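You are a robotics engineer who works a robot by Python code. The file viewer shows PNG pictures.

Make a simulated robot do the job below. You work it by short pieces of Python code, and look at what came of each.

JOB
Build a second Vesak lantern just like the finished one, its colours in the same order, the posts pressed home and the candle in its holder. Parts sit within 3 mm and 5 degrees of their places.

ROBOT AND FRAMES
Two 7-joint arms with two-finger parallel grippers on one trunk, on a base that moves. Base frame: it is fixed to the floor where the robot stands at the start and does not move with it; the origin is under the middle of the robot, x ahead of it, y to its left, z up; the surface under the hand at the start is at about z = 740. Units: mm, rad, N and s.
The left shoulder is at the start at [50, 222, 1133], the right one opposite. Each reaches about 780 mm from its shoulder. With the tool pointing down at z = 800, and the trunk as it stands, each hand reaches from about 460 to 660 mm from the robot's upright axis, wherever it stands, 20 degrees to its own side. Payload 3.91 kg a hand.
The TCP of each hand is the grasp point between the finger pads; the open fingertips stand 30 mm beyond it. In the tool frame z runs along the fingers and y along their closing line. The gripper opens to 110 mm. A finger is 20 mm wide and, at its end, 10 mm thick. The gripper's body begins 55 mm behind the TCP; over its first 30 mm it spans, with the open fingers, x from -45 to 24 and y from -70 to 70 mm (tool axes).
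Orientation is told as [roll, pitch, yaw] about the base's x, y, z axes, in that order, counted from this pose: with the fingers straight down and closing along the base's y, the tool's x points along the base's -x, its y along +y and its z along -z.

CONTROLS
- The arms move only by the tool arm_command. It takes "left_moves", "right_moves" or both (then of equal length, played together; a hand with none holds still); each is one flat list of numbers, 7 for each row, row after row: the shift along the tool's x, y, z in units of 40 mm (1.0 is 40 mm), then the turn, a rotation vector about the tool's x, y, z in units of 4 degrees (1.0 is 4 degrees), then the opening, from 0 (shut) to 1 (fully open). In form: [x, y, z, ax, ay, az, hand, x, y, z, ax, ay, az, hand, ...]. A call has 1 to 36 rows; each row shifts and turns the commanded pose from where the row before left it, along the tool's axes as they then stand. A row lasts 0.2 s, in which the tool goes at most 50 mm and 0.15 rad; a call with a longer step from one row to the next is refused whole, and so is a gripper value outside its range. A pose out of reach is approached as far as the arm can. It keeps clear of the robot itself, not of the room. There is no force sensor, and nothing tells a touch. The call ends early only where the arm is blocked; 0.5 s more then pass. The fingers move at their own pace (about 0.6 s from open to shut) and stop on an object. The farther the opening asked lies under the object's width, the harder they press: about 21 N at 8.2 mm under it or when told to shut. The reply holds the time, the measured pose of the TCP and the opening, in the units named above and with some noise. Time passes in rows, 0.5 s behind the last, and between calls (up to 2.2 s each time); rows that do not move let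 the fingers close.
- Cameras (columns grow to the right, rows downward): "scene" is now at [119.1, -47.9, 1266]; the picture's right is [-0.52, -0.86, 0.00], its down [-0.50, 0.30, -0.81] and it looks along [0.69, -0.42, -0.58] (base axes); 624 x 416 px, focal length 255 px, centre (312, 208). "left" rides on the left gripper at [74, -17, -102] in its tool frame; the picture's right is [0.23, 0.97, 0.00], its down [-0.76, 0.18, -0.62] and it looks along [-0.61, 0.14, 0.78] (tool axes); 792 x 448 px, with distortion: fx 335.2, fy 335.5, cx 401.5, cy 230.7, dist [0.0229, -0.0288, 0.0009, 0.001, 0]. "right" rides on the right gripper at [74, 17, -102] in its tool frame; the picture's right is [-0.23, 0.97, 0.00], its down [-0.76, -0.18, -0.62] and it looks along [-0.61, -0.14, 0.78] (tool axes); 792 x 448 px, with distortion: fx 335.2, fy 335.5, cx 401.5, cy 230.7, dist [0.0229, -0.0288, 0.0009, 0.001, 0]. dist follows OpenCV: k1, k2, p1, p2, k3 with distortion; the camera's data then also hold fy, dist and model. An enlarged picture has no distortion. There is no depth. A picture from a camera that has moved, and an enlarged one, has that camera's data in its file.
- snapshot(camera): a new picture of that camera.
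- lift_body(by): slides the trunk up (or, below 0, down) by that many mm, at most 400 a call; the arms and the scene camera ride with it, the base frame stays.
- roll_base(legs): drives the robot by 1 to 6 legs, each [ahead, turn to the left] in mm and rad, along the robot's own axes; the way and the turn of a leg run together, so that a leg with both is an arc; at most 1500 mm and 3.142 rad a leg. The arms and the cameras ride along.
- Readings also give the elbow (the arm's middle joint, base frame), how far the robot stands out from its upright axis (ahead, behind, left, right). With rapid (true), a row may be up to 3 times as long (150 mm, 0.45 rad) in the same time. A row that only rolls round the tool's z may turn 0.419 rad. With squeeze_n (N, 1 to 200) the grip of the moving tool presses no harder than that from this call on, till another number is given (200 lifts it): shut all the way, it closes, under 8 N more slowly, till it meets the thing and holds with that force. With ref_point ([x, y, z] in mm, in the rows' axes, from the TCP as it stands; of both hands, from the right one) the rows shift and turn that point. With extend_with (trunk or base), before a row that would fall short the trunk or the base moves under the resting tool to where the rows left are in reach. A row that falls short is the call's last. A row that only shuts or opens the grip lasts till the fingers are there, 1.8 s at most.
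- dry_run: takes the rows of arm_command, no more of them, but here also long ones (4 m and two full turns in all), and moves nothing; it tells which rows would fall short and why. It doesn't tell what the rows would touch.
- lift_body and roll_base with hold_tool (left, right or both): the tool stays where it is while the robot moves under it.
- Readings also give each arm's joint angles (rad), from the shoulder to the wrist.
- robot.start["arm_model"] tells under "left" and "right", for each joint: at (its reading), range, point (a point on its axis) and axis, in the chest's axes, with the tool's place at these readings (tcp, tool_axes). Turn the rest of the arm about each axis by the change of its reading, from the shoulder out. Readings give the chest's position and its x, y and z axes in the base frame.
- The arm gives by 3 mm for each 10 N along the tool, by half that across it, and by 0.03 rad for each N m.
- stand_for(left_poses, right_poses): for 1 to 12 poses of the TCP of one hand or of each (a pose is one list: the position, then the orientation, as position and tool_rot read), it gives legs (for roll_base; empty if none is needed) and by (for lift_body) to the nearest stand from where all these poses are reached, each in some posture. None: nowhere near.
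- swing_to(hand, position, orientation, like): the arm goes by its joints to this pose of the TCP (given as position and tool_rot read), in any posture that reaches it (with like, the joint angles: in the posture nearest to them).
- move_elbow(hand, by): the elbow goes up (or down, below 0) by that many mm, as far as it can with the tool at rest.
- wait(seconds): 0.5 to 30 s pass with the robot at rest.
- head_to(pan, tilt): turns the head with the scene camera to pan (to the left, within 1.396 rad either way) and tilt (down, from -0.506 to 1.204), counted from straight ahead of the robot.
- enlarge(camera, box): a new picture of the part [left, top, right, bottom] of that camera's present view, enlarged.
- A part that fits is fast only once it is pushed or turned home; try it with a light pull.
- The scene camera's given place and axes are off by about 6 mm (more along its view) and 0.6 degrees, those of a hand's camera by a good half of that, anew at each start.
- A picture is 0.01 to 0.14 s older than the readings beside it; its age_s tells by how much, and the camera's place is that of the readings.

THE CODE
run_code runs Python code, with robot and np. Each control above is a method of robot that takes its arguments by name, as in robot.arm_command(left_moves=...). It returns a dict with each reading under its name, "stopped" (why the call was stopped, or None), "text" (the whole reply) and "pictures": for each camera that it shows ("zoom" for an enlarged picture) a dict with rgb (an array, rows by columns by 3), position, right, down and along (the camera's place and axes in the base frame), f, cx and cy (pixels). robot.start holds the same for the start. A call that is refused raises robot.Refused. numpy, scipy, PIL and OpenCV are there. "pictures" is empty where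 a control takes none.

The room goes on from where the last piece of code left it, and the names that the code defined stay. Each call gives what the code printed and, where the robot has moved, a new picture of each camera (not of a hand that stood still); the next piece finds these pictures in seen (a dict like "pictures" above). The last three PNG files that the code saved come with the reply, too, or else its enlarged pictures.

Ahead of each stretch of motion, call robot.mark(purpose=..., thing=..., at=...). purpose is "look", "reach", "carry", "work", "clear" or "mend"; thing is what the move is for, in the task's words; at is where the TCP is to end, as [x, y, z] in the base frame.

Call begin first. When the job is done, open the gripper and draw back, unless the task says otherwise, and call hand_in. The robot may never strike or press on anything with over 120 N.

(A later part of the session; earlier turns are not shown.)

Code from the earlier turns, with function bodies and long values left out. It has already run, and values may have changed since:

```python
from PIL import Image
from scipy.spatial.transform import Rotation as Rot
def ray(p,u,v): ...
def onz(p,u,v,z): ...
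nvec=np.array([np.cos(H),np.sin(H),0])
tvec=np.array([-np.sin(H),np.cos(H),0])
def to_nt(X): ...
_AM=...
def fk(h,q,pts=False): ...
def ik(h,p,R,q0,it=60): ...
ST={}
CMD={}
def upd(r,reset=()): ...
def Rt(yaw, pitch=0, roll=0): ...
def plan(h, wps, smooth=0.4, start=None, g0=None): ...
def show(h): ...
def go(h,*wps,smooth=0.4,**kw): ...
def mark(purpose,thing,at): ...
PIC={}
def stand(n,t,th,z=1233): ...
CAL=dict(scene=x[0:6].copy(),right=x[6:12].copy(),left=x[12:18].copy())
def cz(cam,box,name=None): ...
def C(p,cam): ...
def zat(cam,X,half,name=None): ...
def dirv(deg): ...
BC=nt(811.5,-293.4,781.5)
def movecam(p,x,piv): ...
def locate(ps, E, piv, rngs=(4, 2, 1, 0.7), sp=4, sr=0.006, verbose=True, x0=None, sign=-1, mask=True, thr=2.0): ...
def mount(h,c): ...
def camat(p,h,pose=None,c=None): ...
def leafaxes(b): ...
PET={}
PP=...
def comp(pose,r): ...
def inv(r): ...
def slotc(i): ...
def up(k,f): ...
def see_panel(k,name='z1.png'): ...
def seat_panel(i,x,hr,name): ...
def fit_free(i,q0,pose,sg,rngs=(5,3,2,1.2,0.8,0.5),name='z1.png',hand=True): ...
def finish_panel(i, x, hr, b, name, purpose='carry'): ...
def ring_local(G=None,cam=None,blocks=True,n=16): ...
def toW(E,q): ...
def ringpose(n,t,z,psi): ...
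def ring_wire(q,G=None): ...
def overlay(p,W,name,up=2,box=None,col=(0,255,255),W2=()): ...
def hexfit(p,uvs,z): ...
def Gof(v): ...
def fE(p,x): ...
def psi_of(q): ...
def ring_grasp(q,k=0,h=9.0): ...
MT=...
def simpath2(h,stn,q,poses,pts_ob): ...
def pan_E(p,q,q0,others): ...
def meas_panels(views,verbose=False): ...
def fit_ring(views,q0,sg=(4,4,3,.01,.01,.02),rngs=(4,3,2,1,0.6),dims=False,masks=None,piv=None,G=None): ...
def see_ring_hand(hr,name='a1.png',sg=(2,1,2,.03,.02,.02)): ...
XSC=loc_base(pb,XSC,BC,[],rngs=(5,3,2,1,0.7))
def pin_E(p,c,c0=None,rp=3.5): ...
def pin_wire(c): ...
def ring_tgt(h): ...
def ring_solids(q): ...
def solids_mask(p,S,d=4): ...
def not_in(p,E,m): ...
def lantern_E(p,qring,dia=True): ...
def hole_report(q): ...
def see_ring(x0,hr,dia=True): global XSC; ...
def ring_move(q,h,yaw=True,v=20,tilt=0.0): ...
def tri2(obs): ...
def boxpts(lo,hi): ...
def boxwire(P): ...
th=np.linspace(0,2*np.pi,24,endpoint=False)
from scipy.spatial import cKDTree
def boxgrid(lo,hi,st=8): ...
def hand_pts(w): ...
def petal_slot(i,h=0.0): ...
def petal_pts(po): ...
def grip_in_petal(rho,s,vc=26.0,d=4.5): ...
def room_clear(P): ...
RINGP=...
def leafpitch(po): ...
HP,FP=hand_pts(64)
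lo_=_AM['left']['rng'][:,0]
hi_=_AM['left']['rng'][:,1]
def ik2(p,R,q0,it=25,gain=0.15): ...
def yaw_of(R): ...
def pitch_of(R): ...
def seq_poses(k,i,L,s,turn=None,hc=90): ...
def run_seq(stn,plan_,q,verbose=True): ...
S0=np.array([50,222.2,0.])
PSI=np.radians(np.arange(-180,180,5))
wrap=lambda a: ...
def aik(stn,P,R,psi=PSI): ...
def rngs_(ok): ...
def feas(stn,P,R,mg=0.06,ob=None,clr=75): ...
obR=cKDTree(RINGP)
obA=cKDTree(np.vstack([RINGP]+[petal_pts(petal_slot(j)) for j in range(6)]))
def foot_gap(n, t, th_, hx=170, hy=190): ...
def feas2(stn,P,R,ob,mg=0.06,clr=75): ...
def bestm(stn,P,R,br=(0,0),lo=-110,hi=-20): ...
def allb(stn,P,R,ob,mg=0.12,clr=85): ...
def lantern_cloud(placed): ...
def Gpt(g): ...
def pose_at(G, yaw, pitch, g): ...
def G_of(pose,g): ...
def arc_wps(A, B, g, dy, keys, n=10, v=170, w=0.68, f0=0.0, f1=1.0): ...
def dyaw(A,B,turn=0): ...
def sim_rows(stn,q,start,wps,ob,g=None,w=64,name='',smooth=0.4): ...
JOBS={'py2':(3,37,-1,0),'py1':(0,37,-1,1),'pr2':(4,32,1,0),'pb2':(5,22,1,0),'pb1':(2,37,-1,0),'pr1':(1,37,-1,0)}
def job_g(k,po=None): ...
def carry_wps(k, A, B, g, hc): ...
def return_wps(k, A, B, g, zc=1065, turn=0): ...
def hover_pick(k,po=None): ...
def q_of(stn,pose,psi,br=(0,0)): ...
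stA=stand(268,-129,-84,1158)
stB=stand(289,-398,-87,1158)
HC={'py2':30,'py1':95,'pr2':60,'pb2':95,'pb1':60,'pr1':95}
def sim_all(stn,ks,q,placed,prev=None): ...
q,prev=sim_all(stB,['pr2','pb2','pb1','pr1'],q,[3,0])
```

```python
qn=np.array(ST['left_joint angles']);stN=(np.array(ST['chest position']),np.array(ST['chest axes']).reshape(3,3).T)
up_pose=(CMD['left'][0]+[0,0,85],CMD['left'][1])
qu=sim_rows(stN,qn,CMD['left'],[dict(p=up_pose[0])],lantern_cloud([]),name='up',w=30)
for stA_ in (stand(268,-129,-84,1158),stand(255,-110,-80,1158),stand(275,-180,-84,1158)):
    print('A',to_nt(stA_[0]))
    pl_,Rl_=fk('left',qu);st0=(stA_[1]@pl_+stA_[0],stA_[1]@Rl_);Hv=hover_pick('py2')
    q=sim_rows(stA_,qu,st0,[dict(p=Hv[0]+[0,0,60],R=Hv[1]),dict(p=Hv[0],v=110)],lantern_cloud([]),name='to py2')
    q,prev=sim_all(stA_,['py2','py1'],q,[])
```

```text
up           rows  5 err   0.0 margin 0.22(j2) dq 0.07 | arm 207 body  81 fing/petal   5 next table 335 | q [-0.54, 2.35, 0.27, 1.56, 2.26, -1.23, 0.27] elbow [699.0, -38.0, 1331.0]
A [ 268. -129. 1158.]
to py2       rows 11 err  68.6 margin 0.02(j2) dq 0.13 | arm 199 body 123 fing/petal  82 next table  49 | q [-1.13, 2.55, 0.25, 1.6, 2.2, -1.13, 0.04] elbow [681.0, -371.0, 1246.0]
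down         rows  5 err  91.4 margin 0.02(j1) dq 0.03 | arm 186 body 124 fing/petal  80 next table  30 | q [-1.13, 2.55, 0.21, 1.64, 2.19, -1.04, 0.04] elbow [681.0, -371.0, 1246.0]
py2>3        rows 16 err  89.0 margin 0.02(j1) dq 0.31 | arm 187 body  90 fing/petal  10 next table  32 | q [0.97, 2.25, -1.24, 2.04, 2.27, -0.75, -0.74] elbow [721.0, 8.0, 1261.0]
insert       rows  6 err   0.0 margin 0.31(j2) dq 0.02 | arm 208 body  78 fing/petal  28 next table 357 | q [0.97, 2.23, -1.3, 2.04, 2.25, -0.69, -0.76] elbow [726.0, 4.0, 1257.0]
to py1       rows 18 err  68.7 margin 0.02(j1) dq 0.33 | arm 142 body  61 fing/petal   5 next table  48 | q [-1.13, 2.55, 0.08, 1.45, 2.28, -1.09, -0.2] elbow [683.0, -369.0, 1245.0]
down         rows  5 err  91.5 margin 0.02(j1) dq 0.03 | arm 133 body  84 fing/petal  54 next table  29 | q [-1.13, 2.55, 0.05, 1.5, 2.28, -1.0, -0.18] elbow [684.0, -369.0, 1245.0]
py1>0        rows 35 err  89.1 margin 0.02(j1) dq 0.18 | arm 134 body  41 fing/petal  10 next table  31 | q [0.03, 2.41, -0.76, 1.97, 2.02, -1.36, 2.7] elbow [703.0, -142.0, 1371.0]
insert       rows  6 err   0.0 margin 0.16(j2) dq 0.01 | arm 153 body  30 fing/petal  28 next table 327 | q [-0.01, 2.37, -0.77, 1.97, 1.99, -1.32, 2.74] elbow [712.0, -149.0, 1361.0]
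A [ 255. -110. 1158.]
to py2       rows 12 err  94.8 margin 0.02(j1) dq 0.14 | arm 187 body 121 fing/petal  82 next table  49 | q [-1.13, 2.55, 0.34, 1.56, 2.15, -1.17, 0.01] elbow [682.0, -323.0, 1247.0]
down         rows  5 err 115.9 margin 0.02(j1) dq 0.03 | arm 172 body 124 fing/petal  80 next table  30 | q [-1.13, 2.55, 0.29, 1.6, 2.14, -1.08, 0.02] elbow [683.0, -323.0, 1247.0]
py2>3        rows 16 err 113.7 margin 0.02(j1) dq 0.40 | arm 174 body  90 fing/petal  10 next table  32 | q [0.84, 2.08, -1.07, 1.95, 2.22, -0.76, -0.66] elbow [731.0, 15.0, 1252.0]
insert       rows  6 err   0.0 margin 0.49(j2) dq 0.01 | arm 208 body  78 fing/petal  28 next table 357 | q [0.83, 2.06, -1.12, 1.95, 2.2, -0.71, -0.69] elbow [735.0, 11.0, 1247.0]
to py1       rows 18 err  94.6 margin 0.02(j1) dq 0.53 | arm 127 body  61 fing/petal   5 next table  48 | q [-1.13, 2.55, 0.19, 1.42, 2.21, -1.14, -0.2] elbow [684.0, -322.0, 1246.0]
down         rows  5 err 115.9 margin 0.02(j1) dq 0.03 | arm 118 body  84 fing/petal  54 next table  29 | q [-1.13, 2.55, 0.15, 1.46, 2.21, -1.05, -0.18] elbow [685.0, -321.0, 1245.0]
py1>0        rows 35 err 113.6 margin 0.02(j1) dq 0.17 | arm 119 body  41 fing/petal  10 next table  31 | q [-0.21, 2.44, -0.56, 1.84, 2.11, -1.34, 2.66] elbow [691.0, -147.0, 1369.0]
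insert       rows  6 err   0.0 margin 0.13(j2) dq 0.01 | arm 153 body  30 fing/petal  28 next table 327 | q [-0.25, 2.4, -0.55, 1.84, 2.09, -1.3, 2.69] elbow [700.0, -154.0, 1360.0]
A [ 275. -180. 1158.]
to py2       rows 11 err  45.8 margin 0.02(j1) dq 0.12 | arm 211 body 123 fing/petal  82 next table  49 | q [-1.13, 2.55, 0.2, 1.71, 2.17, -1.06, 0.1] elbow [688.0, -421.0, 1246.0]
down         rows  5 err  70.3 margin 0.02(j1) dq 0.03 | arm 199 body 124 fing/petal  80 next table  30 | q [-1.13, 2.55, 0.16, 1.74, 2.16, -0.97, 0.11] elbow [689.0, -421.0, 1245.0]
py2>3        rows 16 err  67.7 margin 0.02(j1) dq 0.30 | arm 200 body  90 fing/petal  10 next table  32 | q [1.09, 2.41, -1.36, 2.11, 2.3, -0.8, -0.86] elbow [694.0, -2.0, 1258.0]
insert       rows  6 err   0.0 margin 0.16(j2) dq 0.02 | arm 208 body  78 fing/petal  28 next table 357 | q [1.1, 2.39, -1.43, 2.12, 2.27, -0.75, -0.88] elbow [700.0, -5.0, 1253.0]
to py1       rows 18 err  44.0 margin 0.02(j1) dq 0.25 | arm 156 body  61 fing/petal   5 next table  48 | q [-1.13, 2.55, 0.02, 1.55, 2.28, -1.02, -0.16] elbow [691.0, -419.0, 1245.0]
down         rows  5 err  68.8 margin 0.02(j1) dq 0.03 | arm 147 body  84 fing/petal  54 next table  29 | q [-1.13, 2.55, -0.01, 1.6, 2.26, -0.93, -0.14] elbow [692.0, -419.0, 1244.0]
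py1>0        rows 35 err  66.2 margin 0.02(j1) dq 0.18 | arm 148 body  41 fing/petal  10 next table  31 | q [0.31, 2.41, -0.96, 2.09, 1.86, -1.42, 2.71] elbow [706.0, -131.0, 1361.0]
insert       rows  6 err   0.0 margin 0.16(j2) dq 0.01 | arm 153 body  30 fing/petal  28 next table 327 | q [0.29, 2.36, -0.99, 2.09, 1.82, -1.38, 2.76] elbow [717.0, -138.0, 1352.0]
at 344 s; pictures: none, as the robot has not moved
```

```python
print(_AM['right']['rng'].round(2).tolist(),ST['right_joint angles']);show('right')
pp,RR,Pj,Aj=fk('right',np.zeros(7),True);print(Pj.round(1).tolist(),Aj.round(2).tolist(),RR.round(2).tolist())
Mx=np.diag([1.,-1,1])
def mirror(stn,P,R):
    c,Rc=stn;Mw=Rc@Mx@Rc.T;return c+Mw@(P-c),Mw@R@Mx,Mw
def feasR(stn,P,R,ob,mg=0.12,clr=85):
    P2,R2,Mw=mirror(stn,P,R);r=aik(stn,P2,R2)
    if r is None: return 'far'
    Q,E,W,S=r;c=stn[0];E=(E-c)@Mw+c;W=Mw@(W-c)+c;S=Mw@(S-c)+c
    M=(np.minimum(Q-lo_,hi_-Q).min(-1)>mg)&(np.abs(PSI)<=np.radians(150))
    f=np.linspace(0,1,8)[:,None,None];pts=np.concatenate([S+(E-S)*f,E+(W-E)*f]);M&=ob.query(pts.reshape(-1,3))[0].reshape(16,-1).min(0)>clr
    return ' '.join('%s[%s]'%(nm,rngs_(M[a,b])) for a,b,nm in((1,0,'Hi'),(0,0,'Lo')) if M[a,b].any()) or 'none'
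for n_,t_,h_,z_ in ((310,-620,45,1130),(300,-560,60,1130),(300,-600,30,1130)):
    stn=stand(n_,t_,h_,z_);print('STAND',n_,t_,h_,z_,'gap',foot_gap(n_,t_,h_),'shoulder',to_nt(stn[0]+stn[1]@(Mx@S0)).round())
    for k,L,s in (('pr2',38,-1),('pr2',32,1),('pb2',22,1),('pb1',37,-1),('pb1',23,1),('pr1',37,-1),('pr1',23,1),('py1',37,-1),('py1',23,1),('py2',37,-1),('py2',23,1)):
        print('  pick',k,s,feasR(stn,*comp(PET[k],grip_in_petal(L+leafpitch(PET[k]),s)),ob=obA))
    for i in range(6):
        for rho,s in ((30,-1),(16,1))+(((1,1),) if i in (2,5) else ()):
            g=grip_in_petal(rho,s);o_=obR if rho==1 else obA;print('  slot',i,'s',s,'rho',rho,'| h0',feasR(stn,*comp(petal_slot(i),g),ob=o_),'| h80',feasR(stn,*comp(petal_slot(i,80),g),ob=o_))
```

```text
[[-1.15, 2.97], [-0.4, 2.57], [-2.57, 2.57], [0.03, 2.51], [-2.86, 2.86], [-2.01, 2.01], [-3.0, 3.0]] [0.885, 1.892, -0.81, 1.759, 1.789, -1.632, -0.284]
right t 343.6 ntz [-217.1 -378.1 1051.3] err(ntz) [-0.1 -0.1  0.2] rot err deg [-0.15, 0.05, 0.0] w 77.1 elbow [-256.2  -95.4 1220.7] chest z 1157.8 q [0.885, 1.892, -0.81, 1.759, 1.789, -1.632, -0.284] stopped None
[[50.0, -157.8, 0.0], [50.0, -222.2, 0.0], [50.0, -222.3, -89.3], [70.0, -222.2, -297.6], [50.0, -222.3, -389.8], [49.9, -222.2, -585.6], [49.9, -222.2, -640.6]] [[0.0, -1.0, 0.0], [-1.0, 0.0, -0.0], [0.0, -0.0, -1.0], [0.0, -1.0, 0.0], [-0.0, 0.0, -1.0], [-0.0, -1.0, -0.0], [0.0, 0.0, -1.0]] [[-1.0, 0.0, 0.0], [0.0, 1.0, 0.0], [-0.0, 0.0, -1.0]]
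STAND 310 -620 45 1130 gap (44, 17) shoulder [ 502. -742. 1130.]
  pick pr2 -1 Lo[-150..-45,50..150]
  pick pr2 1 Lo[-150..-45,45..150]
  pick pb2 1 Lo[-150..-50,45..150]
  pick pb1 -1 Lo[-150..-125,-75..-50,50..60,90..150]
  pick pb1 1 Lo[-150..-130,-65..-45,50..150]
  pick pr1 -1 Lo[55..85,135..150]
  pick pr1 1 Lo[55..150]
  pick py1 -1 Lo[60..110]
  pick py1 1 Lo[60..150]
  pick py2 -1 Lo[65..135]
  pick py2 1 Lo[60..150]
  slot 0 s -1 rho 30 | h0 Lo[45..150] | h80 Lo[40..150]
  slot 0 s 1 rho 16 | h0 Lo[45..110] | h80 Lo[60..105]
  slot 1 s -1 rho 30 | h0 Lo[40..150] | h80 Lo[40..150]
  slot 1 s 1 rho 16 | h0 Lo[40..150] | h80 Lo[40..150]
  slot 2 s -1 rho 30 | h0 Lo[40..75] | h80 Lo[35..60]
  slot 2 s 1 rho 16 | h0 Lo[40..60] | h80 Lo[35..45]
  slot 2 s 1 rho 1 | h0 Lo[40..40] | h80 none
  slot 3 s -1 rho 30 | h0 none | h80 far
  slot 3 s 1 rho 16 | h0 far | h80 far
  slot 4 s -1 rho 30 | h0 none | h80 far
  slot 4 s 1 rho 16 | h0 far | h80 far
  slot 5 s -1 rho 30 | h0 Lo[60..150] | h80 Lo[60..150]
  slot 5 s 1 rho 16 | h0 Lo[75..145] | h80 Lo[75..150]
  slot 5 s 1 rho 1 | h0 Lo[90..150] | h80 Lo[90..150]
STAND 300 -560 60 1130 gap (0, 79) shoulder [ 517. -628. 1130.]
  pick pr2 -1 Lo[-150..-105,-65..-45,50..150]
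  pick pr2 1 Lo[-150..-110,-65..-45,50..150]
  pick pb2 1 Lo[-150..-45,45..150]
  pick pb1 -1 Hi[10..35,50..55] Lo[-150..-100,-60..-45,65..150]
  pick pb1 1 Hi[10..15,30..55] Lo[-150..-115,-55..-40,65..150]
  pick pr1 -1 Hi[5..60] Lo[-150..-90,-70..-50,105..150]
  pick pr1 1 Hi[15..65] Lo[-150..-130,-105..-85,-55..-45,70..150]
  pick py1 -1 Hi[15..55] Lo[-85..-65,85..85,120..150]
  pick py1 1 Hi[10..65] Lo[-65..-60,75..150]
  pick py2 -1 none
  pick py2 1 none
  slot 0 s -1 rho 30 | h0 Hi[45..70] Lo[65..130] | h80 Hi[50..80] Lo[65..150]
  slot 0 s 1 rho 16 | h0 Hi[40..70] Lo[70..120] | h80 Hi[45..80] Lo[75..125]
  slot 1 s -1 rho 30 | h0 Hi[50..65] Lo[60..125] | h80 Hi[55..75] Lo[-150..-150,60..110]
  slot 1 s 1 rho 16 | h0 Hi[50..65] Lo[60..110] | h80 Hi[50..75] Lo[60..115]
  slot 2 s -1 rho 30 | h0 Hi[60..60] Lo[55..70] | h80 Lo[55..60]
  slot 2 s 1 rho 16 | h0 Lo[50..55] | h80 Lo[50..50]
  slot 2 s 1 rho 1 | h0 none | h80 none
  slot 3 s -1 rho 30 | h0 none | h80 none
  slot 3 s 1 rho 16 | h0 none | h80 none
  slot 4 s -1 rho 30 | h0 Hi[55..55] Lo[60..90] | h80 Hi[60..70] Lo[60..75]
  slot 4 s 1 rho 16 | h0 Lo[60..75] | h80 none
  slot 5 s -1 rho 30 | h0 Hi[55..65] Lo[-45..-40,65..135] | h80 Hi[60..80] Lo[-45..-35,65..135]
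  slot 5 s 1 rho 16 | h0 Lo[-55..-40,70..130] | h80 Hi[75..75] Lo[-50..-35,75..150]
  slot 5 s 1 rho 1 | h0 Hi[30..40] Lo[-40..-40,85..150] | h80 Hi[35..40] Lo[-35..-35,90..150]
STAND 300 -600 30 1130 gap (51, 40) shoulder [ 454. -767. 1130.]
  pick pr2 -1 far
  pick pr2 1 far
  pick pb2 1 far
  pick pb1 -1 Lo[-150..-140,-50..-45,50..150]
  pick pb1 1 Lo[-150..-140,-45..-45,45..150]
  pick pr1 -1 Lo[50..60,125..150]
  pick pr1 1 Lo[50..150]
  pick py1 -1 Lo[55..105,150..150]
  pick py1 1 Lo[55..150]
  pick py2 -1 Lo[60..125]
  pick py2 1 Lo[55..150]
  slot 0 s -1 rho 30 | h0 Lo[35..150] | h80 Lo[40..150]
  slot 0 s 1 rho 16 | h0 Lo[40..45] | h80 Lo[40..45]
  slot 1 s -1 rho 30 | h0 Lo[35..150] | h80 Lo[30..145]
  slot 1 s 1 rho 16 | h0 Lo[35..150] | h80 Lo[30..150]
  slot 2 s -1 rho 30 | h0 far | h80 far
  slot 2 s 1 rho 16 | h0 far | h80 far
  slot 2 s 1 rho 1 | h0 far | h80 far
  slot 3 s -1 rho 30 | h0 far | h80 far
  slot 3 s 1 rho 16 | h0 far | h80 far
  slot 4 s -1 rho 30 | h0 far | h80 far
  slot 4 s 1 rho 16 | h0 far | h80 far
  slot 5 s -1 rho 30 | h0 far | h80 far
  slot 5 s 1 rho 16 | h0 far | h80 far
  slot 5 s 1 rho 1 | h0 far | h80 far
at 344 s; pictures: none, as the robot has not moved
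```

```python
PSR=np.radians(np.arange(50,131,8))
def bestR(stn,P,R):
    P2,R2,Mw=mirror(stn,P,R);r=aik(stn,P2,R2,PSR)
    if r is None: return -1,0,0
    Q=r[0][0,0];Mj=np.minimum(Q-lo_,hi_-Q);Mj[:,3]=np.minimum(Q[:,3]-0.3,hi_[3]-Q[:,3]);M=Mj.min(-1);j=M.argmax()
    return M[j],round(np.degrees(PSR[j])),Mj[j].argmin()+1
PK={(k,s):comp(PET[k],grip_in_petal(L+leafpitch(PET[k]),s)) for k,L,s in (('pr2',38,-1),('pr2',32,1),('pb2',22,1),('pb1',37,-1),('pb1',23,1),('pr1',37,-1),('pr1',23,1),('py1',37,-1),('py1',23,1),('py2',37,-1),('py2',23,1))}
SL={(i,s,rho):[comp(petal_slot(i,h),grip_in_petal(rho,s)) for h in (0,40 if i in(2,3,4) else 85)] for i in range(6) for rho,s in ((30,-1),(16,1))+(((1,1),) if i in (2,5) else ())}
res=[]
for h_ in (35,45,55,65,75,85):
  for t_ in np.arange(-700,-380,30):
    n_=max([n for n in np.arange(230,400,5) if min(foot_gap(n,t_,h_))>=12] or [0])
    if not n_ or min(foot_gap(n_-5,t_,h_))<12: continue
    for z_ in (1110,1160,1210):
        stn=stand(n_,t_,h_,z_);mp={k:bestR(stn,*v) for k,v in PK.items()}
        a=min(max(m[0] for kk,m in mp.items() if kk[0]==k) for k in PET)
        if a<0.1: continue
        ms={k:min(bestR(stn,*p_) for p_ in v) for k,v in SL.items()}
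        b_=min([max(ms[(i,-1,30)][0],ms[(i,1,16)][0]) for i in range(6)]+[max(ms[(2,1,1)][0],ms[(5,1,1)][0])])
        res.append((min(a,b_),n_,t_,h_,z_,mp,ms))
res.sort(key=lambda r:-r[0])
for r in res[:12]: print(np.round(r[0],2),r[1:5],to_nt(stand(*r[1:5])[0]+stand(*r[1:5])[1]@(Mx@S0)).round())
for r in res[:3]:
    print(r[1:5]);print('  ',' '.join('%s%+d %.2f(%d,j%d)'%(k+m) for k,m in r[5].items()));print('  ',' '.join('%d%+d/%d %.2f(%d,j%d)'%(k+m) for k,m in r[6].items()))
```

```text
0.14 (np.int64(355), np.int64(-670), 75, 1210) [ 583. -679. 1210.]
0.14 (np.int64(370), np.int64(-700), 85, 1210) [ 596. -670. 1210.]
0.1 (np.int64(355), np.int64(-670), 75, 1160) [ 583. -679. 1160.]
0.08 (np.int64(345), np.int64(-640), 65, 1210) [ 568. -689. 1210.]
0.06 (np.int64(345), np.int64(-640), 65, 1160) [ 568. -689. 1160.]
0.06 (np.int64(345), np.int64(-700), 75, 1210) [ 573. -709. 1210.]
0.05 (np.int64(370), np.int64(-700), 85, 1160) [ 596. -670. 1160.]
0.04 (np.int64(345), np.int64(-700), 75, 1160) [ 573. -709. 1160.]
0.02 (np.int64(290), np.int64(-670), 85, 1210) [ 516. -640. 1210.]
0.01 (np.int64(330), np.int64(-670), 65, 1210) [ 553. -719. 1210.]
-0.0 (np.int64(290), np.int64(-670), 85, 1160) [ 516. -640. 1160.]
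-0.0 (np.int64(325), np.int64(-610), 55, 1210) [ 536. -696. 1210.]
(np.int64(355), np.int64(-670), 75, 1210)
   pr2-1 0.37(50,j5) pr2+1 0.83(58,j4) pb2+1 0.74(66,j4) pb1-1 0.70(50,j1) pb1+1 0.91(58,j4) pr1-1 0.62(50,j4) pr1+1 0.64(58,j4) py1-1 0.43(50,j4) py1+1 0.43(58,j4) py2-1 0.33(58,j4) py2+1 0.31(66,j4)
   0-1/30 0.79(90,j4) 0+1/16 0.62(90,j4) 1-1/30 0.46(74,j3) 1+1/16 0.44(74,j6) 2-1/30 0.20(66,j6) 2+1/16 0.12(50,j3) 2+1/1 0.01(50,j6) 3-1/30 0.14(58,j7) 3+1/16 -0.01(50,j6) 4-1/30 0.45(74,j6) 4+1/16 0.31(74,j6) 5-1/30 0.82(90,j5) 5+1/16 0.75(98,j5) 5+1/1 0.83(122,j6)
(np.int64(370), np.int64(-700), 85, 1210)
   pr2-1 0.30(130,j7) pr2+1 0.92(50,j4) pb2+1 0.79(122,j1) pb1-1 0.43(130,j7) pb1+1 0.69(130,j1) pr1-1 0.25(90,j1) pr1+1 0.59(130,j4) py1-1 0.40(50,j4) py1+1 0.39(50,j4) py2-1 0.31(58,j4) py2+1 0.29(66,j4)
   0-1/30 0.72(90,j4) 0+1/16 0.55(90,j4) 1-1/30 0.41(82,j6) 1+1/16 0.32(82,j6) 2-1/30 0.20(66,j6) 2+1/16 0.11(58,j6) 2+1/1 0.00(50,j6) 3-1/30 0.14(66,j6) 3+1/16 0.03(50,j6) 4-1/30 0.43(82,j6) 4+1/16 0.31(82,j6) 5-1/30 0.81(90,j3) 5+1/16 0.71(98,j7) 5+1/1 0.80(122,j7)
(np.int64(355), np.int64(-670), 75, 1160)
   pr2-1 0.22(130,j7) pr2+1 0.98(66,j4) pb2+1 0.86(106,j1) pb1-1 0.33(130,j7) pb1+1 0.74(122,j1) pr1-1 0.27(90,j7) pr1+1 0.49(106,j4) py1-1 0.26(50,j4) py1+1 0.28(66,j4) py2-1 0.15(58,j4) py2+1 0.15(66,j4)
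   0-1/30 0.78(90,j4) 0+1/16 0.58(90,j7) 1-1/30 0.44(74,j3) 1+1/16 0.41(74,j6) 2-1/30 0.17(58,j3) 2+1/16 0.10(50,j3) 2+1/1 -0.04(50,j6) 3-1/30 0.10(58,j6) 3+1/16 -0.09(50,j6) 4-1/30 0.38(74,j6) 4+1/16 0.25(74,j6) 5-1/30 0.75(90,j5) 5+1/16 0.69(98,j5) 5+1/1 0.75(122,j7)
at 344 s; pictures: none, as the robot has not moved
```

```python
def room_clear(P):
    Q=np.c_[P@nvec,P@tvec,P[:,2]];edge=np.interp(Q[:,0],[582,1050],[-611,-599])
    nb=np.linalg.norm(np.c_[np.clip(580-Q[:,0],0,None),np.clip(Q[:,1]-edge,0,None),np.clip(Q[:,2]-801,0,None)],axis=1).min()
    return nb,(1160-Q[:,0]).min()
tR,AR=mount('right',CAL['right']);print(tR)
for k in ('py2','py1','pb1'):
    print(k,[(L,round(room_clear(HP@comp(PET[k],grip_in_petal(L+leafpitch(PET[k]),-1))[1].T+comp(PET[k],grip_in_petal(L+leafpitch(PET[k]),-1))[0])[0])) for L in (37,40,43,46,49)])
JB={'py2':(3,43,-1),'py1':(0,37,-1),'pr2':(4,32,1),'pb2':(5,22,1),'pb1':(2,38,-1),'pr1':(1,37,-1)}
def margins(stn,JB):
    out={}
    for k,(i,L,s) in JB.items():
        g=grip_in_petal(L+leafpitch(PET[k]),s);out[k]=bestR(stn,*comp(PET[k],g));out[i]=min(bestR(stn,*comp(petal_slot(i,h),g)) for h in (0,22 if i in(2,3) else 60))
    return out
PSR=np.radians(np.arange(40,131,5));res=[]
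for h_ in (40,50,55,60,65,70,80):
  for t_ in np.arange(-700,-400,20):
    for n_ in np.arange(250,380,10):
      if min(foot_gap(n_,t_,h_))<14 or min(foot_gap(n_+10,t_,h_))>=14: continue
      for z_ in (1170,1200,1225):
        m=margins(stand(n_,t_,h_,z_),JB);res.append((min(v[0] for v in m.values()),int(n_),int(t_),h_,z_,m))
res.sort(key=lambda r:-r[0])
seen_=set()
for r in res:
    if r[3] in seen_: continue
    seen_.add(r[3]);print(np.round(r[0],2),r[1:5],foot_gap(*r[1:4]),' '.join('%s %.2f(%d,j%d)'%((k,)+m) for k,m in r[5].items()))
```

```text
[  76.    20.3 -101.8]
py2 [(37, 37), (40, 31), (43, 24), (46, 18), (49, 14)]
py1 [(37, 35), (40, 28), (43, 21), (46, 15), (49, 11)]
pb1 [(37, 28), (40, 22), (43, 15), (46, 8), (49, 3)]
0.24 (360, -680, 80, 1225) (20, 17) py2 0.41(50,j4) 3 0.24(65,j7) py1 0.47(40,j4) 0 0.72(85,j4) pr2 0.82(55,j4) 4 0.44(75,j6) pb2 0.73(65,j4) 5 0.87(120,j5) pb1 0.57(40,j1) 2 0.26(65,j6) pr1 0.65(40,j4) 1 0.49(80,j6)
0.17 (340, -660, 70, 1225) (25, 20) py2 0.44(60,j4) 3 0.17(70,j7) py1 0.53(50,j4) 0 0.86(90,j4) pr2 0.64(60,j4) 4 0.40(70,j5) pb2 0.53(60,j4) 5 0.83(120,j5) pb1 1.01(50,j4) 2 0.31(60,j3) pr1 0.73(50,j4) 1 0.57(75,j3)
0.16 (340, -640, 65, 1225) (15, 17) py2 0.44(60,j4) 3 0.16(70,j7) py1 0.53(55,j4) 0 0.86(90,j4) pr2 0.61(60,j4) 4 0.39(70,j6) pb2 0.50(60,j4) 5 0.82(120,j5) pb1 1.02(55,j4) 2 0.33(60,j6) pr1 0.74(55,j4) 1 0.60(75,j6)
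0.09 (320, -620, 60, 1225) (15, 32) py2 0.47(60,j4) 3 0.09(75,j7) py1 0.58(55,j4) 0 0.93(90,j4) pr2 0.40(60,j4) 4 0.34(65,j5) pb2 0.23(50,j4) 5 0.78(120,j6) pb1 0.59(130,j7) 2 0.34(60,j6) pr1 0.81(55,j4) 1 0.63(75,j3)
0.03 (310, -600, 55, 1200) (14, 39) py2 0.39(60,j4) 3 0.03(75,j7) py1 0.53(60,j4) 0 0.99(90,j4) pr2 0.38(60,j4) 4 0.28(65,j6) pb2 0.17(50,j4) 5 0.73(120,j6) pb1 0.57(130,j7) 2 0.32(60,j6) pr1 0.78(60,j4) 1 0.65(75,j6)
0.01 (320, -600, 50, 1200) (16, 17) py2 0.41(70,j4) 3 0.01(80,j6) py1 0.55(65,j4) 0 1.00(90,j3) pr2 0.33(55,j4) 4 0.26(60,j5) pb2 0.12(45,j4) 5 0.73(120,j6) pb1 0.52(130,j7) 2 0.35(55,j3) pr1 0.76(65,j7) 1 0.65(75,j6)
-1 (310, -700, 40, 1170) (100, 20) py2 0.62(90,j4) 3 -1.00(0,j0) py1 0.76(85,j7) 0 -1.00(0,j0) pr2 -1.00(0,j0) 4 -1.00(0,j0) pb2 -1.00(0,j0) 5 -1.00(0,j0) pb1 0.42(60,j7) 2 -1.00(0,j0) pr1 0.46(65,j3) 1 -1.00(0,j0)
at 344 s; pictures: none, as the robot has not moved
```

```python
HH='right'
def hand_pts(w):
    t_,A_=mount(HH,CAL[HH])
    P=[boxgrid((-26,-62,-102),(24,62,-55)),boxgrid((-45,-20,-102),(-24,20,-55)),boxgrid((-14,-14,-26),(14,14,0))@A_.T+t_]
    for z_ in np.arange(-165,-100,8): P.append(np.c_[37*np.cos(th),37*np.sin(th),0*th+z_])
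    sph=np.random.RandomState(0).randn(300,3);P.append(sph/np.linalg.norm(sph,axis=1)[:,None]*50+[0,0,-190])
    F=[]
    for s in (1,-1): F+=[boxgrid((-10,w/2,8),(10,w/2+10,30),4)*[1,s,1],boxgrid((-14,w/2,-55),(14,w/2+16,8),5)*[1,s,1]]
    return np.vstack(P),np.vstack(F)
def sim_rows(stn,q,start,wps,ob,g=None,w=64,name='',smooth=0.4):
    c,Rc=stn;pl=plan(HH,wps,smooth,start=start,g0=0.5);HPs,FPs=hand_pts(w);em=0;mg=9;jm=0;ca=ch=cp_=cn=1e9;dq=0
    pet=petal_pts(inv(g)) if g is not None else None
    for P,R,_ in pl:
        q2,e=ik(HH,Rc.T@(P-c),Rc.T@R,q);dq=max(dq,np.abs(q2-q).max());q=q2;em=max(em,e);m=np.minimum(q-lo_,hi_-q)
        if m.min()<mg:mg=m.min();jm=m.argmin()+1
        Pj=fk(HH,q,True)[2]@Rc.T+c;arm=np.vstack([np.linspace(Pj[1],Pj[3],10),np.linspace(Pj[3],Pj[5],10)]);ca=min(ca,ob.query(arm)[0].min(),room_clear(arm)[0])
        Hw=HPs@R.T+P;ch=min(ch,ob.query(Hw)[0].min());cn=min(cn,room_clear(Hw)[0],room_clear(Hw)[1])
        cp_=min(cp_,ob.query((np.vstack([pet,FPs]) if pet is not None else FPs)@R.T+P)[0].min())
    print('%-9s rows %2d err %4.1f margin %.2f(j%d) dq %.2f | arm %3.0f body %3.0f fing/petal %3.0f room %3.0f | q'%(name,len(pl),em,mg,jm,dq,ca,ch,cp_,cn),np.round(q,2).tolist(),'elbow',to_nt(Pj[3]).round().tolist())
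    return q
def q_of(stn,pose,psi,br=(0,0)): return aik(stn,*mirror(stn,*pose)[:2],psi=np.radians([psi]))[0][br][0]
JOBS={'py2':(3,43,-1,0),'py1':(0,37,-1,-1),'pr2':(4,32,1,0),'pb2':(5,22,1,0),'pb1':(2,24,1,0),'pr1':(1,24,1,1)}
HC={'py2':26,'py1':95,'pr2':95,'pb2':95,'pb1':45,'pr1':95}
RT={'py1':0,'pr2':0,'pb2':1,'pb1':1,'pr1':0}
def sim_all(stn,ks,q,placed,prev=None):
    for k in ks:
        g=job_g(k);A=comp(PET[k],g);Hv=hover_pick(k);ob=lantern_cloud(placed);i=JOBS[k][0]
        if prev is not None: q=sim_rows(stn,q,prev,return_wps(k,prev,Hv,g,turn=RT[k]),ob,name='to '+k)
        q=sim_rows(stn,q,Hv,[dict(p=A[0],v=60)],ob,name='down')
        B=comp(petal_slot(i,21),g);q=sim_rows(stn,q,A,carry_wps(k,A,B,g,HC[k]),ob,g,54,name=k+'>%d'%i)
        prev=comp(petal_slot(i),g);q=sim_rows(stn,q,B,[dict(p=prev[0],v=30)],ob,name='insert');placed=placed+[i]
    return q,prev
for st_ in ((330,-645,65,1222),(345,-672,76,1222)):
    print(st_,foot_gap(*st_[:3]));stn=stand(*st_);q=q_of(stn,hover_pick('py2'),75);print(q.round(2))
    q,prev=sim_all(stn,['py2','py1','pr2','pb2','pb1','pr1'],q,[])
```

```text
in 0.33(j4) dq 0.04 | arm 108 body 132 fing/petal  81 room  24 | q [0.29, 1.11, -1.51, 2.07, -0.52, -0.9, -1.44] elbow [805.0, -763.0, 1079.0]
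py2>3     rows 16 err  0.0 margin 0.02(j6) dq 0.37 | arm 111 body  95 fing/petal  10 room  26 | q [1.58, 0.72, -1.69, 1.24, 1.76, -1.98, -2.84] elbow [817.0, -556.0, 1222.0]
insert    rows  6 err  0.0 margin 0.03(j6) dq 0.01 | arm 225 body  91 fing/petal  29 room 288 | q [1.55, 0.72, -1.7, 1.22, 1.75, -1.94, -2.85] elbow [817.0, -555.0, 1214.0]
to py1    rows 17 err  0.0 margin 0.02(j6) dq 0.42 | arm 154 body  60 fing/petal   5 room  53 | q [1.08, 1.3, -2.18, 2.08, -0.26, -0.68, -1.38] elbow [842.0, -743.0, 1168.0]
down      rows  5 err  0.0 margin 0.39(j3) dq 0.04 | arm 122 body  82 fing/petal  54 room  35 | q [1.0, 1.22, -2.16, 1.97, -0.36, -0.67, -1.26] elbow [840.0, -725.0, 1148.0]
py1>0     rows 34 err  0.0 margin 0.14(j4) dq 0.20 | arm 125 body  45 fing/petal  10 room  37 | q [1.61, 0.95, -1.75, 1.59, 1.27, -0.85, 0.55] elbow [841.0, -619.0, 1225.0]
insert    rows  6 err  0.0 margin 0.80(j3) dq 0.01 | arm 150 body  29 fing/petal  28 room 276 | q [1.57, 0.94, -1.77, 1.58, 1.24, -0.81, 0.57] elbow [841.0, -616.0, 1218.0]
to pr2    rows 19 err  0.0 margin 0.67(j3) dq 0.14 | arm 154 body  31 fing/petal   5 room  61 | q [1.09, 1.15, -1.81, 0.98, 2.12, -0.37, -0.46] elbow [843.0, -695.0, 1154.0]
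down      rows  5 err  0.0 margin 0.62(j5) dq 0.05 | arm 163 body 116 fing/petal 109 room  43 | q [0.96, 1.07, -1.71, 0.84, 2.24, -0.36, -0.62] elbow [835.0, -681.0, 1127.0]
pr2>4     rows 26 err  0.0 margin 0.17(j6) dq 0.21 | arm 166 body  58 fing/petal  10 room  45 | q [1.67, 0.72, -1.93, 1.13, 2.37, -1.62, 1.12] elbow [818.0, -558.0, 1239.0]
insert    rows  6 err  0.0 margin 0.39(j6) dq 0.01 | arm 164 body  44 fing/petal  17 room 254 | q [1.63, 0.71, -1.93, 1.11, 2.36, -1.59, 1.1] elbow [817.0, -555.0, 1229.0]
to pb2    rows 20 err  0.0 margin 0.21(j6) dq 0.25 | arm 167 body  47 fing/petal   5 room  58 | q [1.15, 1.19, -2.0, 0.88, 2.54, -0.67, -1.09] elbow [845.0, -706.0, 1163.0]
down      rows  5 err  0.0 margin 0.21(j5) dq 0.05 | arm 150 body 156 fing/petal 137 room  26 | q [1.02, 1.1, -1.94, 0.73, 2.66, -0.68, -1.2] elbow [838.0, -688.0, 1136.0]
pb2>5     rows 28 err  0.0 margin 0.02(j5) dq 0.33 | arm 127 body  34 fing/petal  10 room  29 | q [1.42, 0.99, -1.76, 1.31, 2.84, -0.89, 1.49] elbow [843.0, -634.0, 1191.0]
insert    rows  6 err  0.0 margin 0.02(j5) dq 0.02 | arm 113 body  26 fing/petal  13 room 219 | q [1.35, 0.97, -1.73, 1.27, 2.84, -0.89, 1.45] elbow [841.0, -631.0, 1178.0]
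to pb1    rows 27 err  0.0 margin 0.02(j5) dq 0.18 | arm 116 body  26 fing/petal   5 room  52 | q [1.39, 1.32, -2.25, 1.53, 1.44, -0.3, 0.16] elbow [847.0, -735.0, 1194.0]
down      rows  5 err  0.0 margin 0.30(j3) dq 0.03 | arm 152 body  76 fing/petal  52 room  22 | q [1.3, 1.23, -2.27, 1.43, 1.49, -0.2, 0.15] elbow [847.0, -712.0, 1179.0]
pb1>2     rows 19 err  0.0 margin 0.17(j6) dq 0.20 | arm 127 body  52 fing/petal  10 room  25 | q [1.78, 0.47, -2.25, 1.23, 1.46, -1.81, -0.62] elbow [776.0, -501.0, 1267.0]
insert    rows  6 err  0.0 margin 0.20(j6) dq 0.01 | arm 106 body  41 fing/petal  14 room 278 | q [1.74, 0.46, -2.26, 1.21, 1.45, -1.78, -0.6] elbow [774.0, -497.0, 1255.0]
to pr1    rows 21 err  0.0 margin 0.12(j6) dq 0.20 | arm 109 body  44 fing/petal   5 room  54 | q [1.46, 1.31, -2.36, 1.83, 0.68, -0.41, 0.97] elbow [847.0, -735.0, 1198.0]
down      rows  5 err  0.0 margin 0.21(j3) dq 0.05 | arm 154 body  60 fing/petal  32 room  25 | q [1.3, 1.24, -2.29, 1.73, 0.54, -0.35, 1.13] elbow [847.0, -716.0, 1180.0]
pr1>1     rows 28 err  0.0 margin 0.02(j3) dq 0.37 | arm 128 body  45 fing/petal  10 room  28 | q [1.98, 0.62, -2.44, 1.66, 0.96, -1.2, -1.07] elbow [800.0, -550.0, 1306.0]
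insert    rows  6 err  0.0 margin 0.12(j3) dq 0.01 | arm 107 body  41 fing/petal  15 room 290 | q [1.93, 0.61, -2.44, 1.64, 0.92, -1.19, -1.03] elbow [799.0, -543.0, 1295.0]
(345, -672, 76, 1222) (23, 25)
[-0.1  1.2 -1.1  2.2 -0.5 -1.  -1.4]
down      rows  5 err  0.0 margin 0.30(j4) dq 0.04 | arm 108 body 132 fing/petal  81 room  24 | q [-0.14, 1.11, -1.11, 2.1, -0.59, -0.97, -1.42] elbow [820.0, -752.0, 1073.0]
py2>3     rows 16 err  2.1 margin 0.02(j4) dq 0.38 | arm 111 body  95 fing/petal  10 room  26 | q [1.56, 0.97, -1.64, 1.39, 1.78, -1.98, -2.74] elbow [845.0, -555.0, 1219.0]
insert    rows  6 err  0.0 margin 0.03(j6) dq 0.01 | arm 225 body  91 fing/petal  29 room 288 | q [1.52, 0.97, -1.66, 1.38, 1.76, -1.93, -2.75] elbow [844.0, -554.0, 1211.0]
to py1    rows 17 err  0.0 margin 0.02(j3) dq 0.45 | arm 154 body  60 fing/petal   5 room  53 | q [1.3, 1.35, -2.54, 2.14, -0.41, -0.82, -1.07] elbow [869.0, -679.0, 1185.0]
down      rows  5 err  0.0 margin 0.02(j3) dq 0.05 | arm 122 body  82 fing/petal  54 room  35 | q [1.18, 1.23, -2.52, 2.02, -0.48, -0.85, -0.93] elbow [864.0, -650.0, 1165.0]
py1>0     rows 34 err  0.0 margin 0.02(j3) dq 0.22 | arm 125 body  45 fing/petal  10 room  37 | q [1.87, 1.14, -2.08, 1.71, 1.26, -0.78, 0.7] elbow [862.0, -609.0, 1253.0]
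insert    rows  6 err  0.0 margin 0.47(j3) dq 0.01 | arm 153 body  29 fing/petal  28 room 276 | q [1.82, 1.13, -2.1, 1.7, 1.21, -0.73, 0.73] elbow [861.0, -605.0, 1247.0]
to pr2    rows 19 err  0.0 margin 0.04(j3) dq 0.31 | arm 156 body  31 fing/petal   5 room  61 | q [1.33, 1.35, -2.26, 1.14, 2.51, -0.19, -0.63] elbow [869.0, -675.0, 1190.0]
down      rows  5 err  0.0 margin 0.15(j5) dq 0.10 | arm 163 body 116 fing/petal 109 room  43 | q [1.03, 1.28, -2.0, 1.02, 2.72, -0.19, -0.85] elbow [865.0, -665.0, 1162.0]
pr2>4     rows 26 err  0.0 margin 0.02(j3) dq 0.45 | arm 166 body  58 fing/petal  10 room  45 | q [1.91, 0.91, -2.29, 1.29, 2.53, -1.47, 1.1] elbow [837.0, -550.0, 1274.0]
insert    rows  6 err  0.0 margin 0.27(j3) dq 0.01 | arm 164 body  44 fing/petal  17 room 254 | q [1.86, 0.9, -2.3, 1.28, 2.53, -1.44, 1.07] elbow [837.0, -545.0, 1265.0]
to pb2    rows 20 err  0.0 margin 0.02(j3) dq 0.41 | arm 167 body  47 fing/petal   5 room  58 | q [1.36, 1.4, -2.4, 1.06, 2.84, -0.53, -1.23] elbow [869.0, -690.0, 1194.0]
down      rows  5 err  0.0 margin 0.02(j5) dq 0.15 | arm 150 body 156 fing/petal 137 room  26 | q [0.91, 1.33, -1.95, 0.93, 2.84, -0.54, -1.27] elbow [865.0, -683.0, 1162.0]
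pb2>5     rows 28 err  0.0 margin 0.04(j5) dq 0.40 | arm 127 body  34 fing/petal  10 room  29 | q [1.28, 1.25, -1.61, 1.46, 2.78, -0.81, 1.53] elbow [867.0, -638.0, 1189.0]
insert    rows  6 err  0.0 margin 0.04(j5) dq 0.02 | arm 113 body  26 fing/petal  13 room 219 | q [1.23, 1.22, -1.61, 1.42, 2.82, -0.8, 1.47] elbow [865.0, -633.0, 1181.0]
to pb1    rows 27 err  0.0 margin 0.05(j5) dq 0.19 | arm 116 body  26 fing/petal   5 room  52 | q [1.31, 1.54, -2.22, 1.64, 1.19, -0.27, 0.42] elbow [866.0, -728.0, 1204.0]
down      rows  5 err  0.0 margin 0.32(j3) dq 0.07 | arm 152 body  76 fing/petal  52 room  22 | q [1.21, 1.43, -2.23, 1.54, 1.05, -0.16, 0.63] elbow [868.0, -701.0, 1191.0]
pb1>2     rows 19 err  0.0 margin 0.02(j6) dq 0.22 | arm 127 body  52 fing/petal  10 room  25 | q [1.72, 0.76, -2.08, 1.37, 1.33, -1.95, -0.54] elbow [814.0, -504.0, 1247.0]
insert    rows  6 err  0.0 margin 0.06(j6) dq 0.01 | arm 106 body  41 fing/petal  14 room 278 | q [1.68, 0.74, -2.09, 1.35, 1.33, -1.91, -0.53] elbow [812.0, -499.0, 1237.0]
to pr1    rows 21 err  0.0 margin 0.02(j3) dq 0.24 | arm 109 body  44 fing/petal   5 room  54 | q [1.58, 1.51, -2.55, 1.92, 0.47, -0.42, 1.2] elbow [867.0, -720.0, 1206.0]
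down      rows  5 err  0.0 margin 0.02(j3) dq 0.12 | arm 155 body  60 fing/petal  32 room  25 | q [1.39, 1.39, -2.48, 1.82, 0.21, -0.37, 1.54] elbow [870.0, -687.0, 1195.0]
pr1>1     rows 28 err  0.0 margin 0.02(j3) dq 0.43 | arm 128 body  45 fing/petal  10 room  28 | q [1.78, 0.99, -2.1, 1.77, 0.76, -1.46, -1.18] elbow [847.0, -564.0, 1249.0]
insert    rows  6 err  0.0 margin 0.45(j3) dq 0.01 | arm 107 body  41 fing/petal  15 room 290 | q [1.73, 0.97, -2.12, 1.75, 0.74, -1.43, -1.14] elbow [846.0, -559.0, 1241.0]
at 344 s; pictures: none, as the robot has not moved
```

```python
p0=CMD['left'][0]
mark('clear','top ring',p0+[0,0,120])
go('left',dict(p=p0+[0,0,60],v=110),smooth=0.3)
r=robot.lift_body(by=64);upd(r,reset=('left','right'));show('left')
pb=C(zat('scene',BC+[0,0,90],72),'scene');PIC['s38']=pb
XSC=locate(pb,lantern_E(movecam(pb,XSC,BC),ring_tgt(0),False),BC,(4,3,2,1,0.7),x0=XSC)
ps=movecam(pb,XSC,BC);qs,_=fit_ring(ps,ring_tgt(0),sg=(1.5,1.5,1.5,.01,.01,.01),rngs=(2,1,0.6));hole_report(qs)
PIC['l38']=camat(zat('left',BC+[0,0,150],300),'left')
overlay(ps,[],'a1.png',2.5);overlay(PIC['l38'],[],'a2.png',2);
```

```text
left t 345.1 ntz [ 730.3 -313.1 1033. ] err(ntz) [ 0.3  0.9 -1.7] rot err deg [-0.07, -0.12, -0.19] w 29.8 elbow [ 704.1  -43.1 1323.3] chest z 1157.8 q [-0.588, 2.334, 0.272, 1.583, 2.231, -1.173, 0.284] stopped None
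left t 346.4 ntz [ 731.3 -313.3 1096.4] err(ntz) [0. 0. 0.] rot err deg [0.0, 0.0, 0.0] w 29.8 elbow [ 705.8  -44.5 1383.1] chest z 1223.0 q [-0.597, 2.33, 0.279, 1.581, 2.224, -1.175, 0.288] stopped None
locate n 171 inl 127 med 0.111 shift [5.74, -1.9, -1.37] rot [-0.0, -0.0, 0.26]
fit n 448 inl 405 med 0.102
 centre [-0.2 -0.2  0.2] turn(n,t,z deg) [-0.0, -0.07, -0.09] holes [[-0.1, -0.1, 0.2], [-0.1, -0.3, 0.3], [-0.2, -0.3, 0.4], [-0.3, -0.2, 0.3], [-0.3, -0.1, 0.2], [-0.2, -0.0, 0.1]]
at 346 s; pictures: scene, right, left, a1.png, a2.png
```

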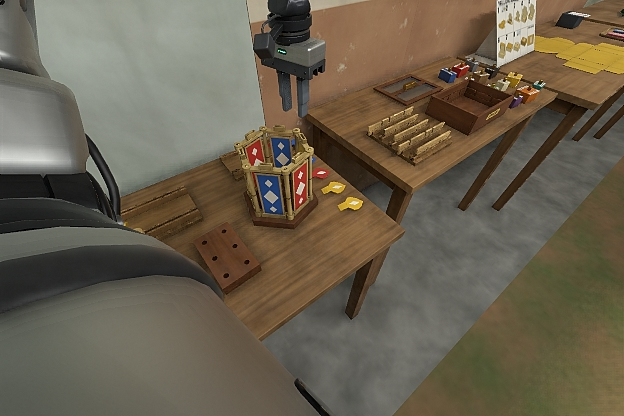

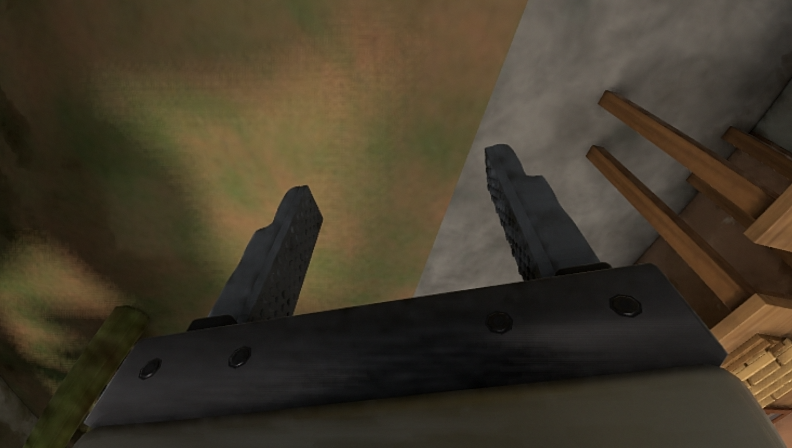

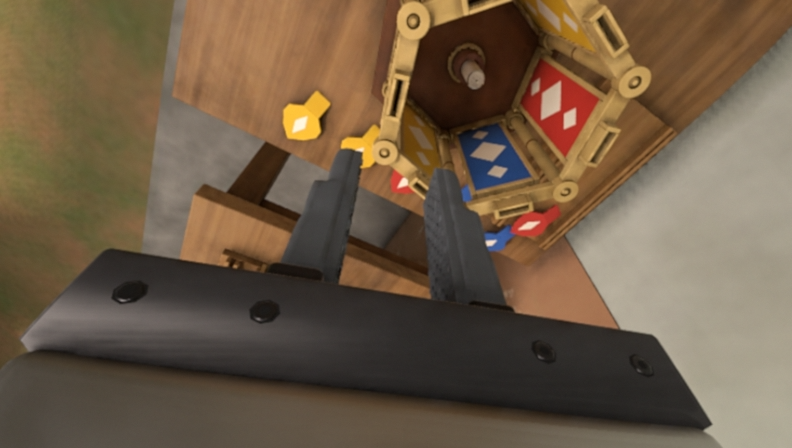

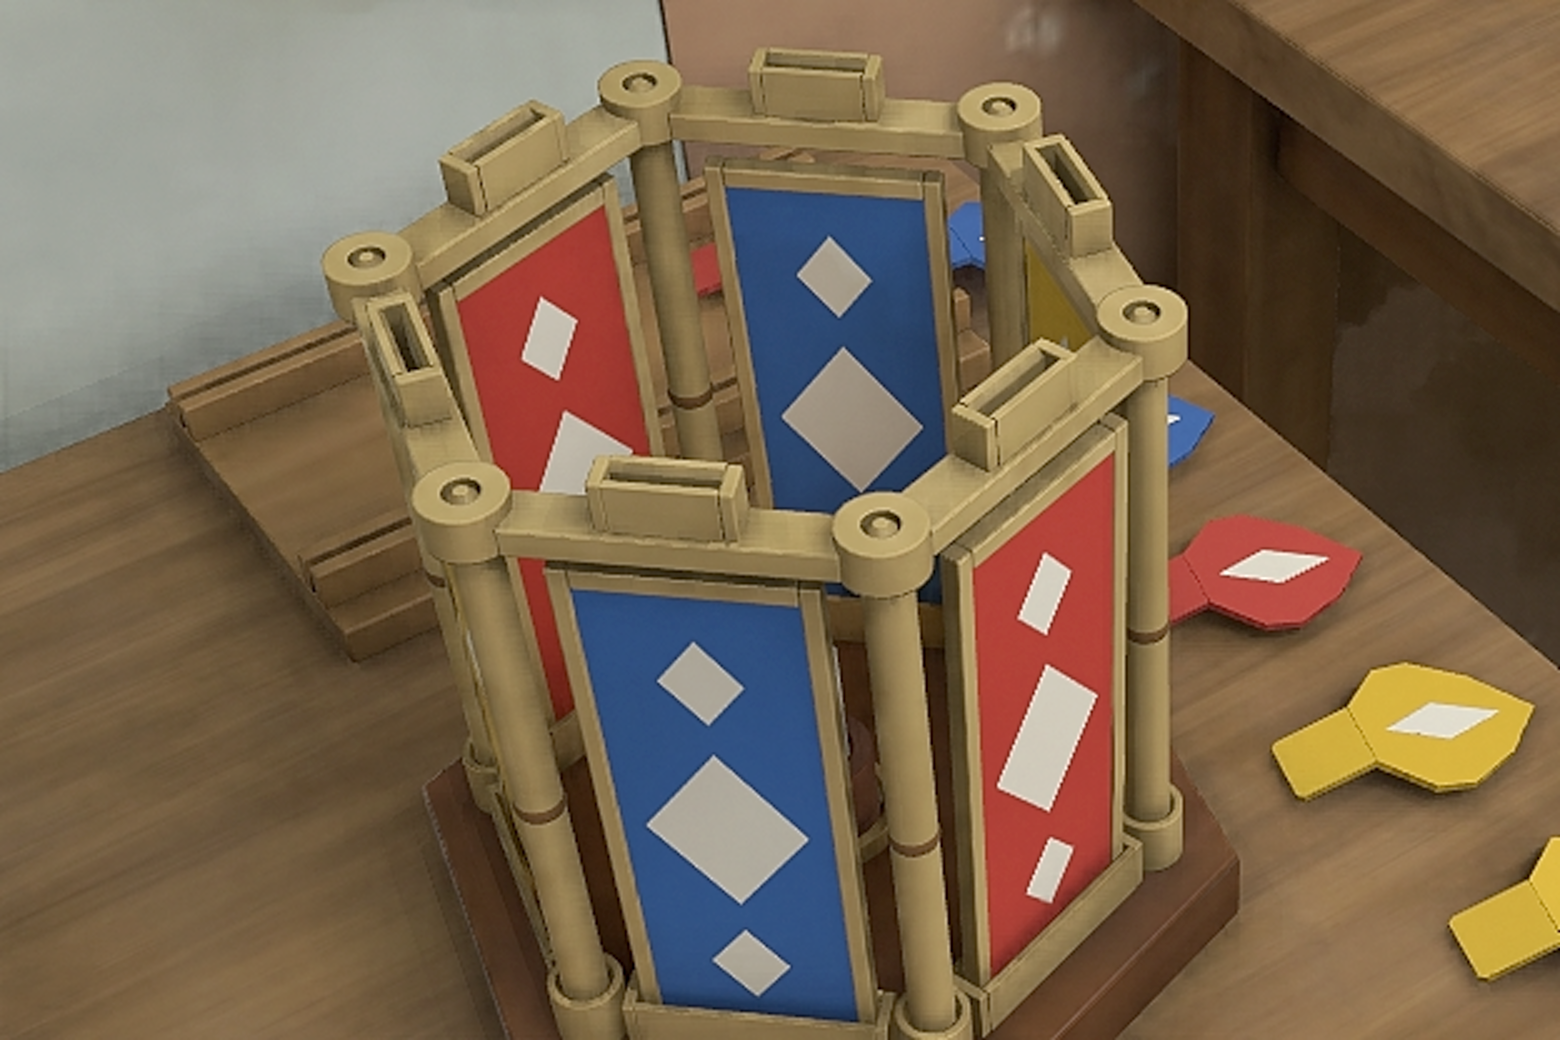

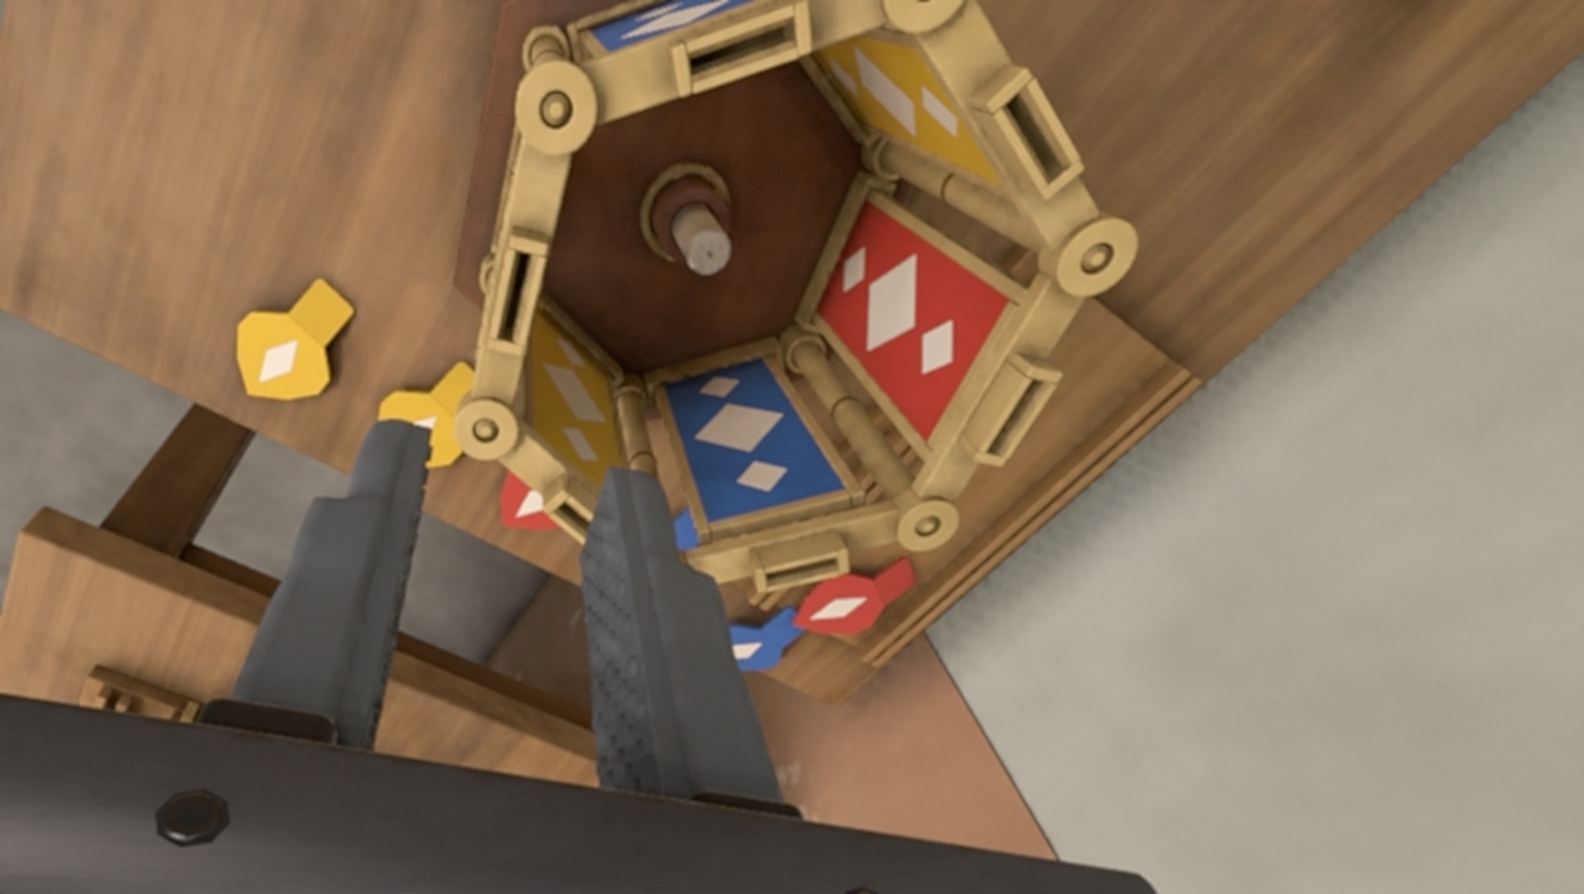

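```python
pr=C(robot.snapshot(camera='right')['pictures']['right'],'right')
pz=cz('right',[0,230,300,448],'a1.png')
im=Image.open('a1.png');Image.fromarray(np.clip((np.array(im)/255.)**0.5*255,0,255).astype(np.uint8)).save('a1.png')
print(to_nt(pr['position']),to_nt(pr['along']))
for uv in [(130,310),(40,430),(10,20),(780,20),(400,280)]:
    o,d=ray(pr,*uv);print(uv,to_nt(d*100)/100,'floor',to_nt(onz(pr,*uv,0)),'z1000',to_nt(onz(pr,*uv,1000)))
print(ST['stands out'])
```

```text
[-233.1 -301.1 1216. ] [ 0.2 -0.6 -0.8]
(130, 310) [-0.4 -0.8 -0.5] floor [-1346.1 -2181.8     0. ] z1000 [-430.8 -635.1 1000. ]
(40, 430) [-0.5 -0.8 -0.2] floor [-2717.3 -4440.9     0. ] z1000 [ -674.3 -1036.3  1000. ]
(10, 20) [-0.7 -0.2 -0.7] floor [-1457.1  -706.4     0. ] z1000 [-450.5 -373.1 1000. ]
(780, 20) [ 0.7  0.1 -0.7] floor [959.2 -91.    0. ] z1000 [ -21.4 -263.8 1000. ]
(400, 280) [ 0.2 -0.7 -0.7] floor [   82. -1552.     0.] z1000 [-177.2 -523.3 1000. ]
[498.0, 293.0, 502.0, 602.0]
at 346 s; pictures: a1.png
```

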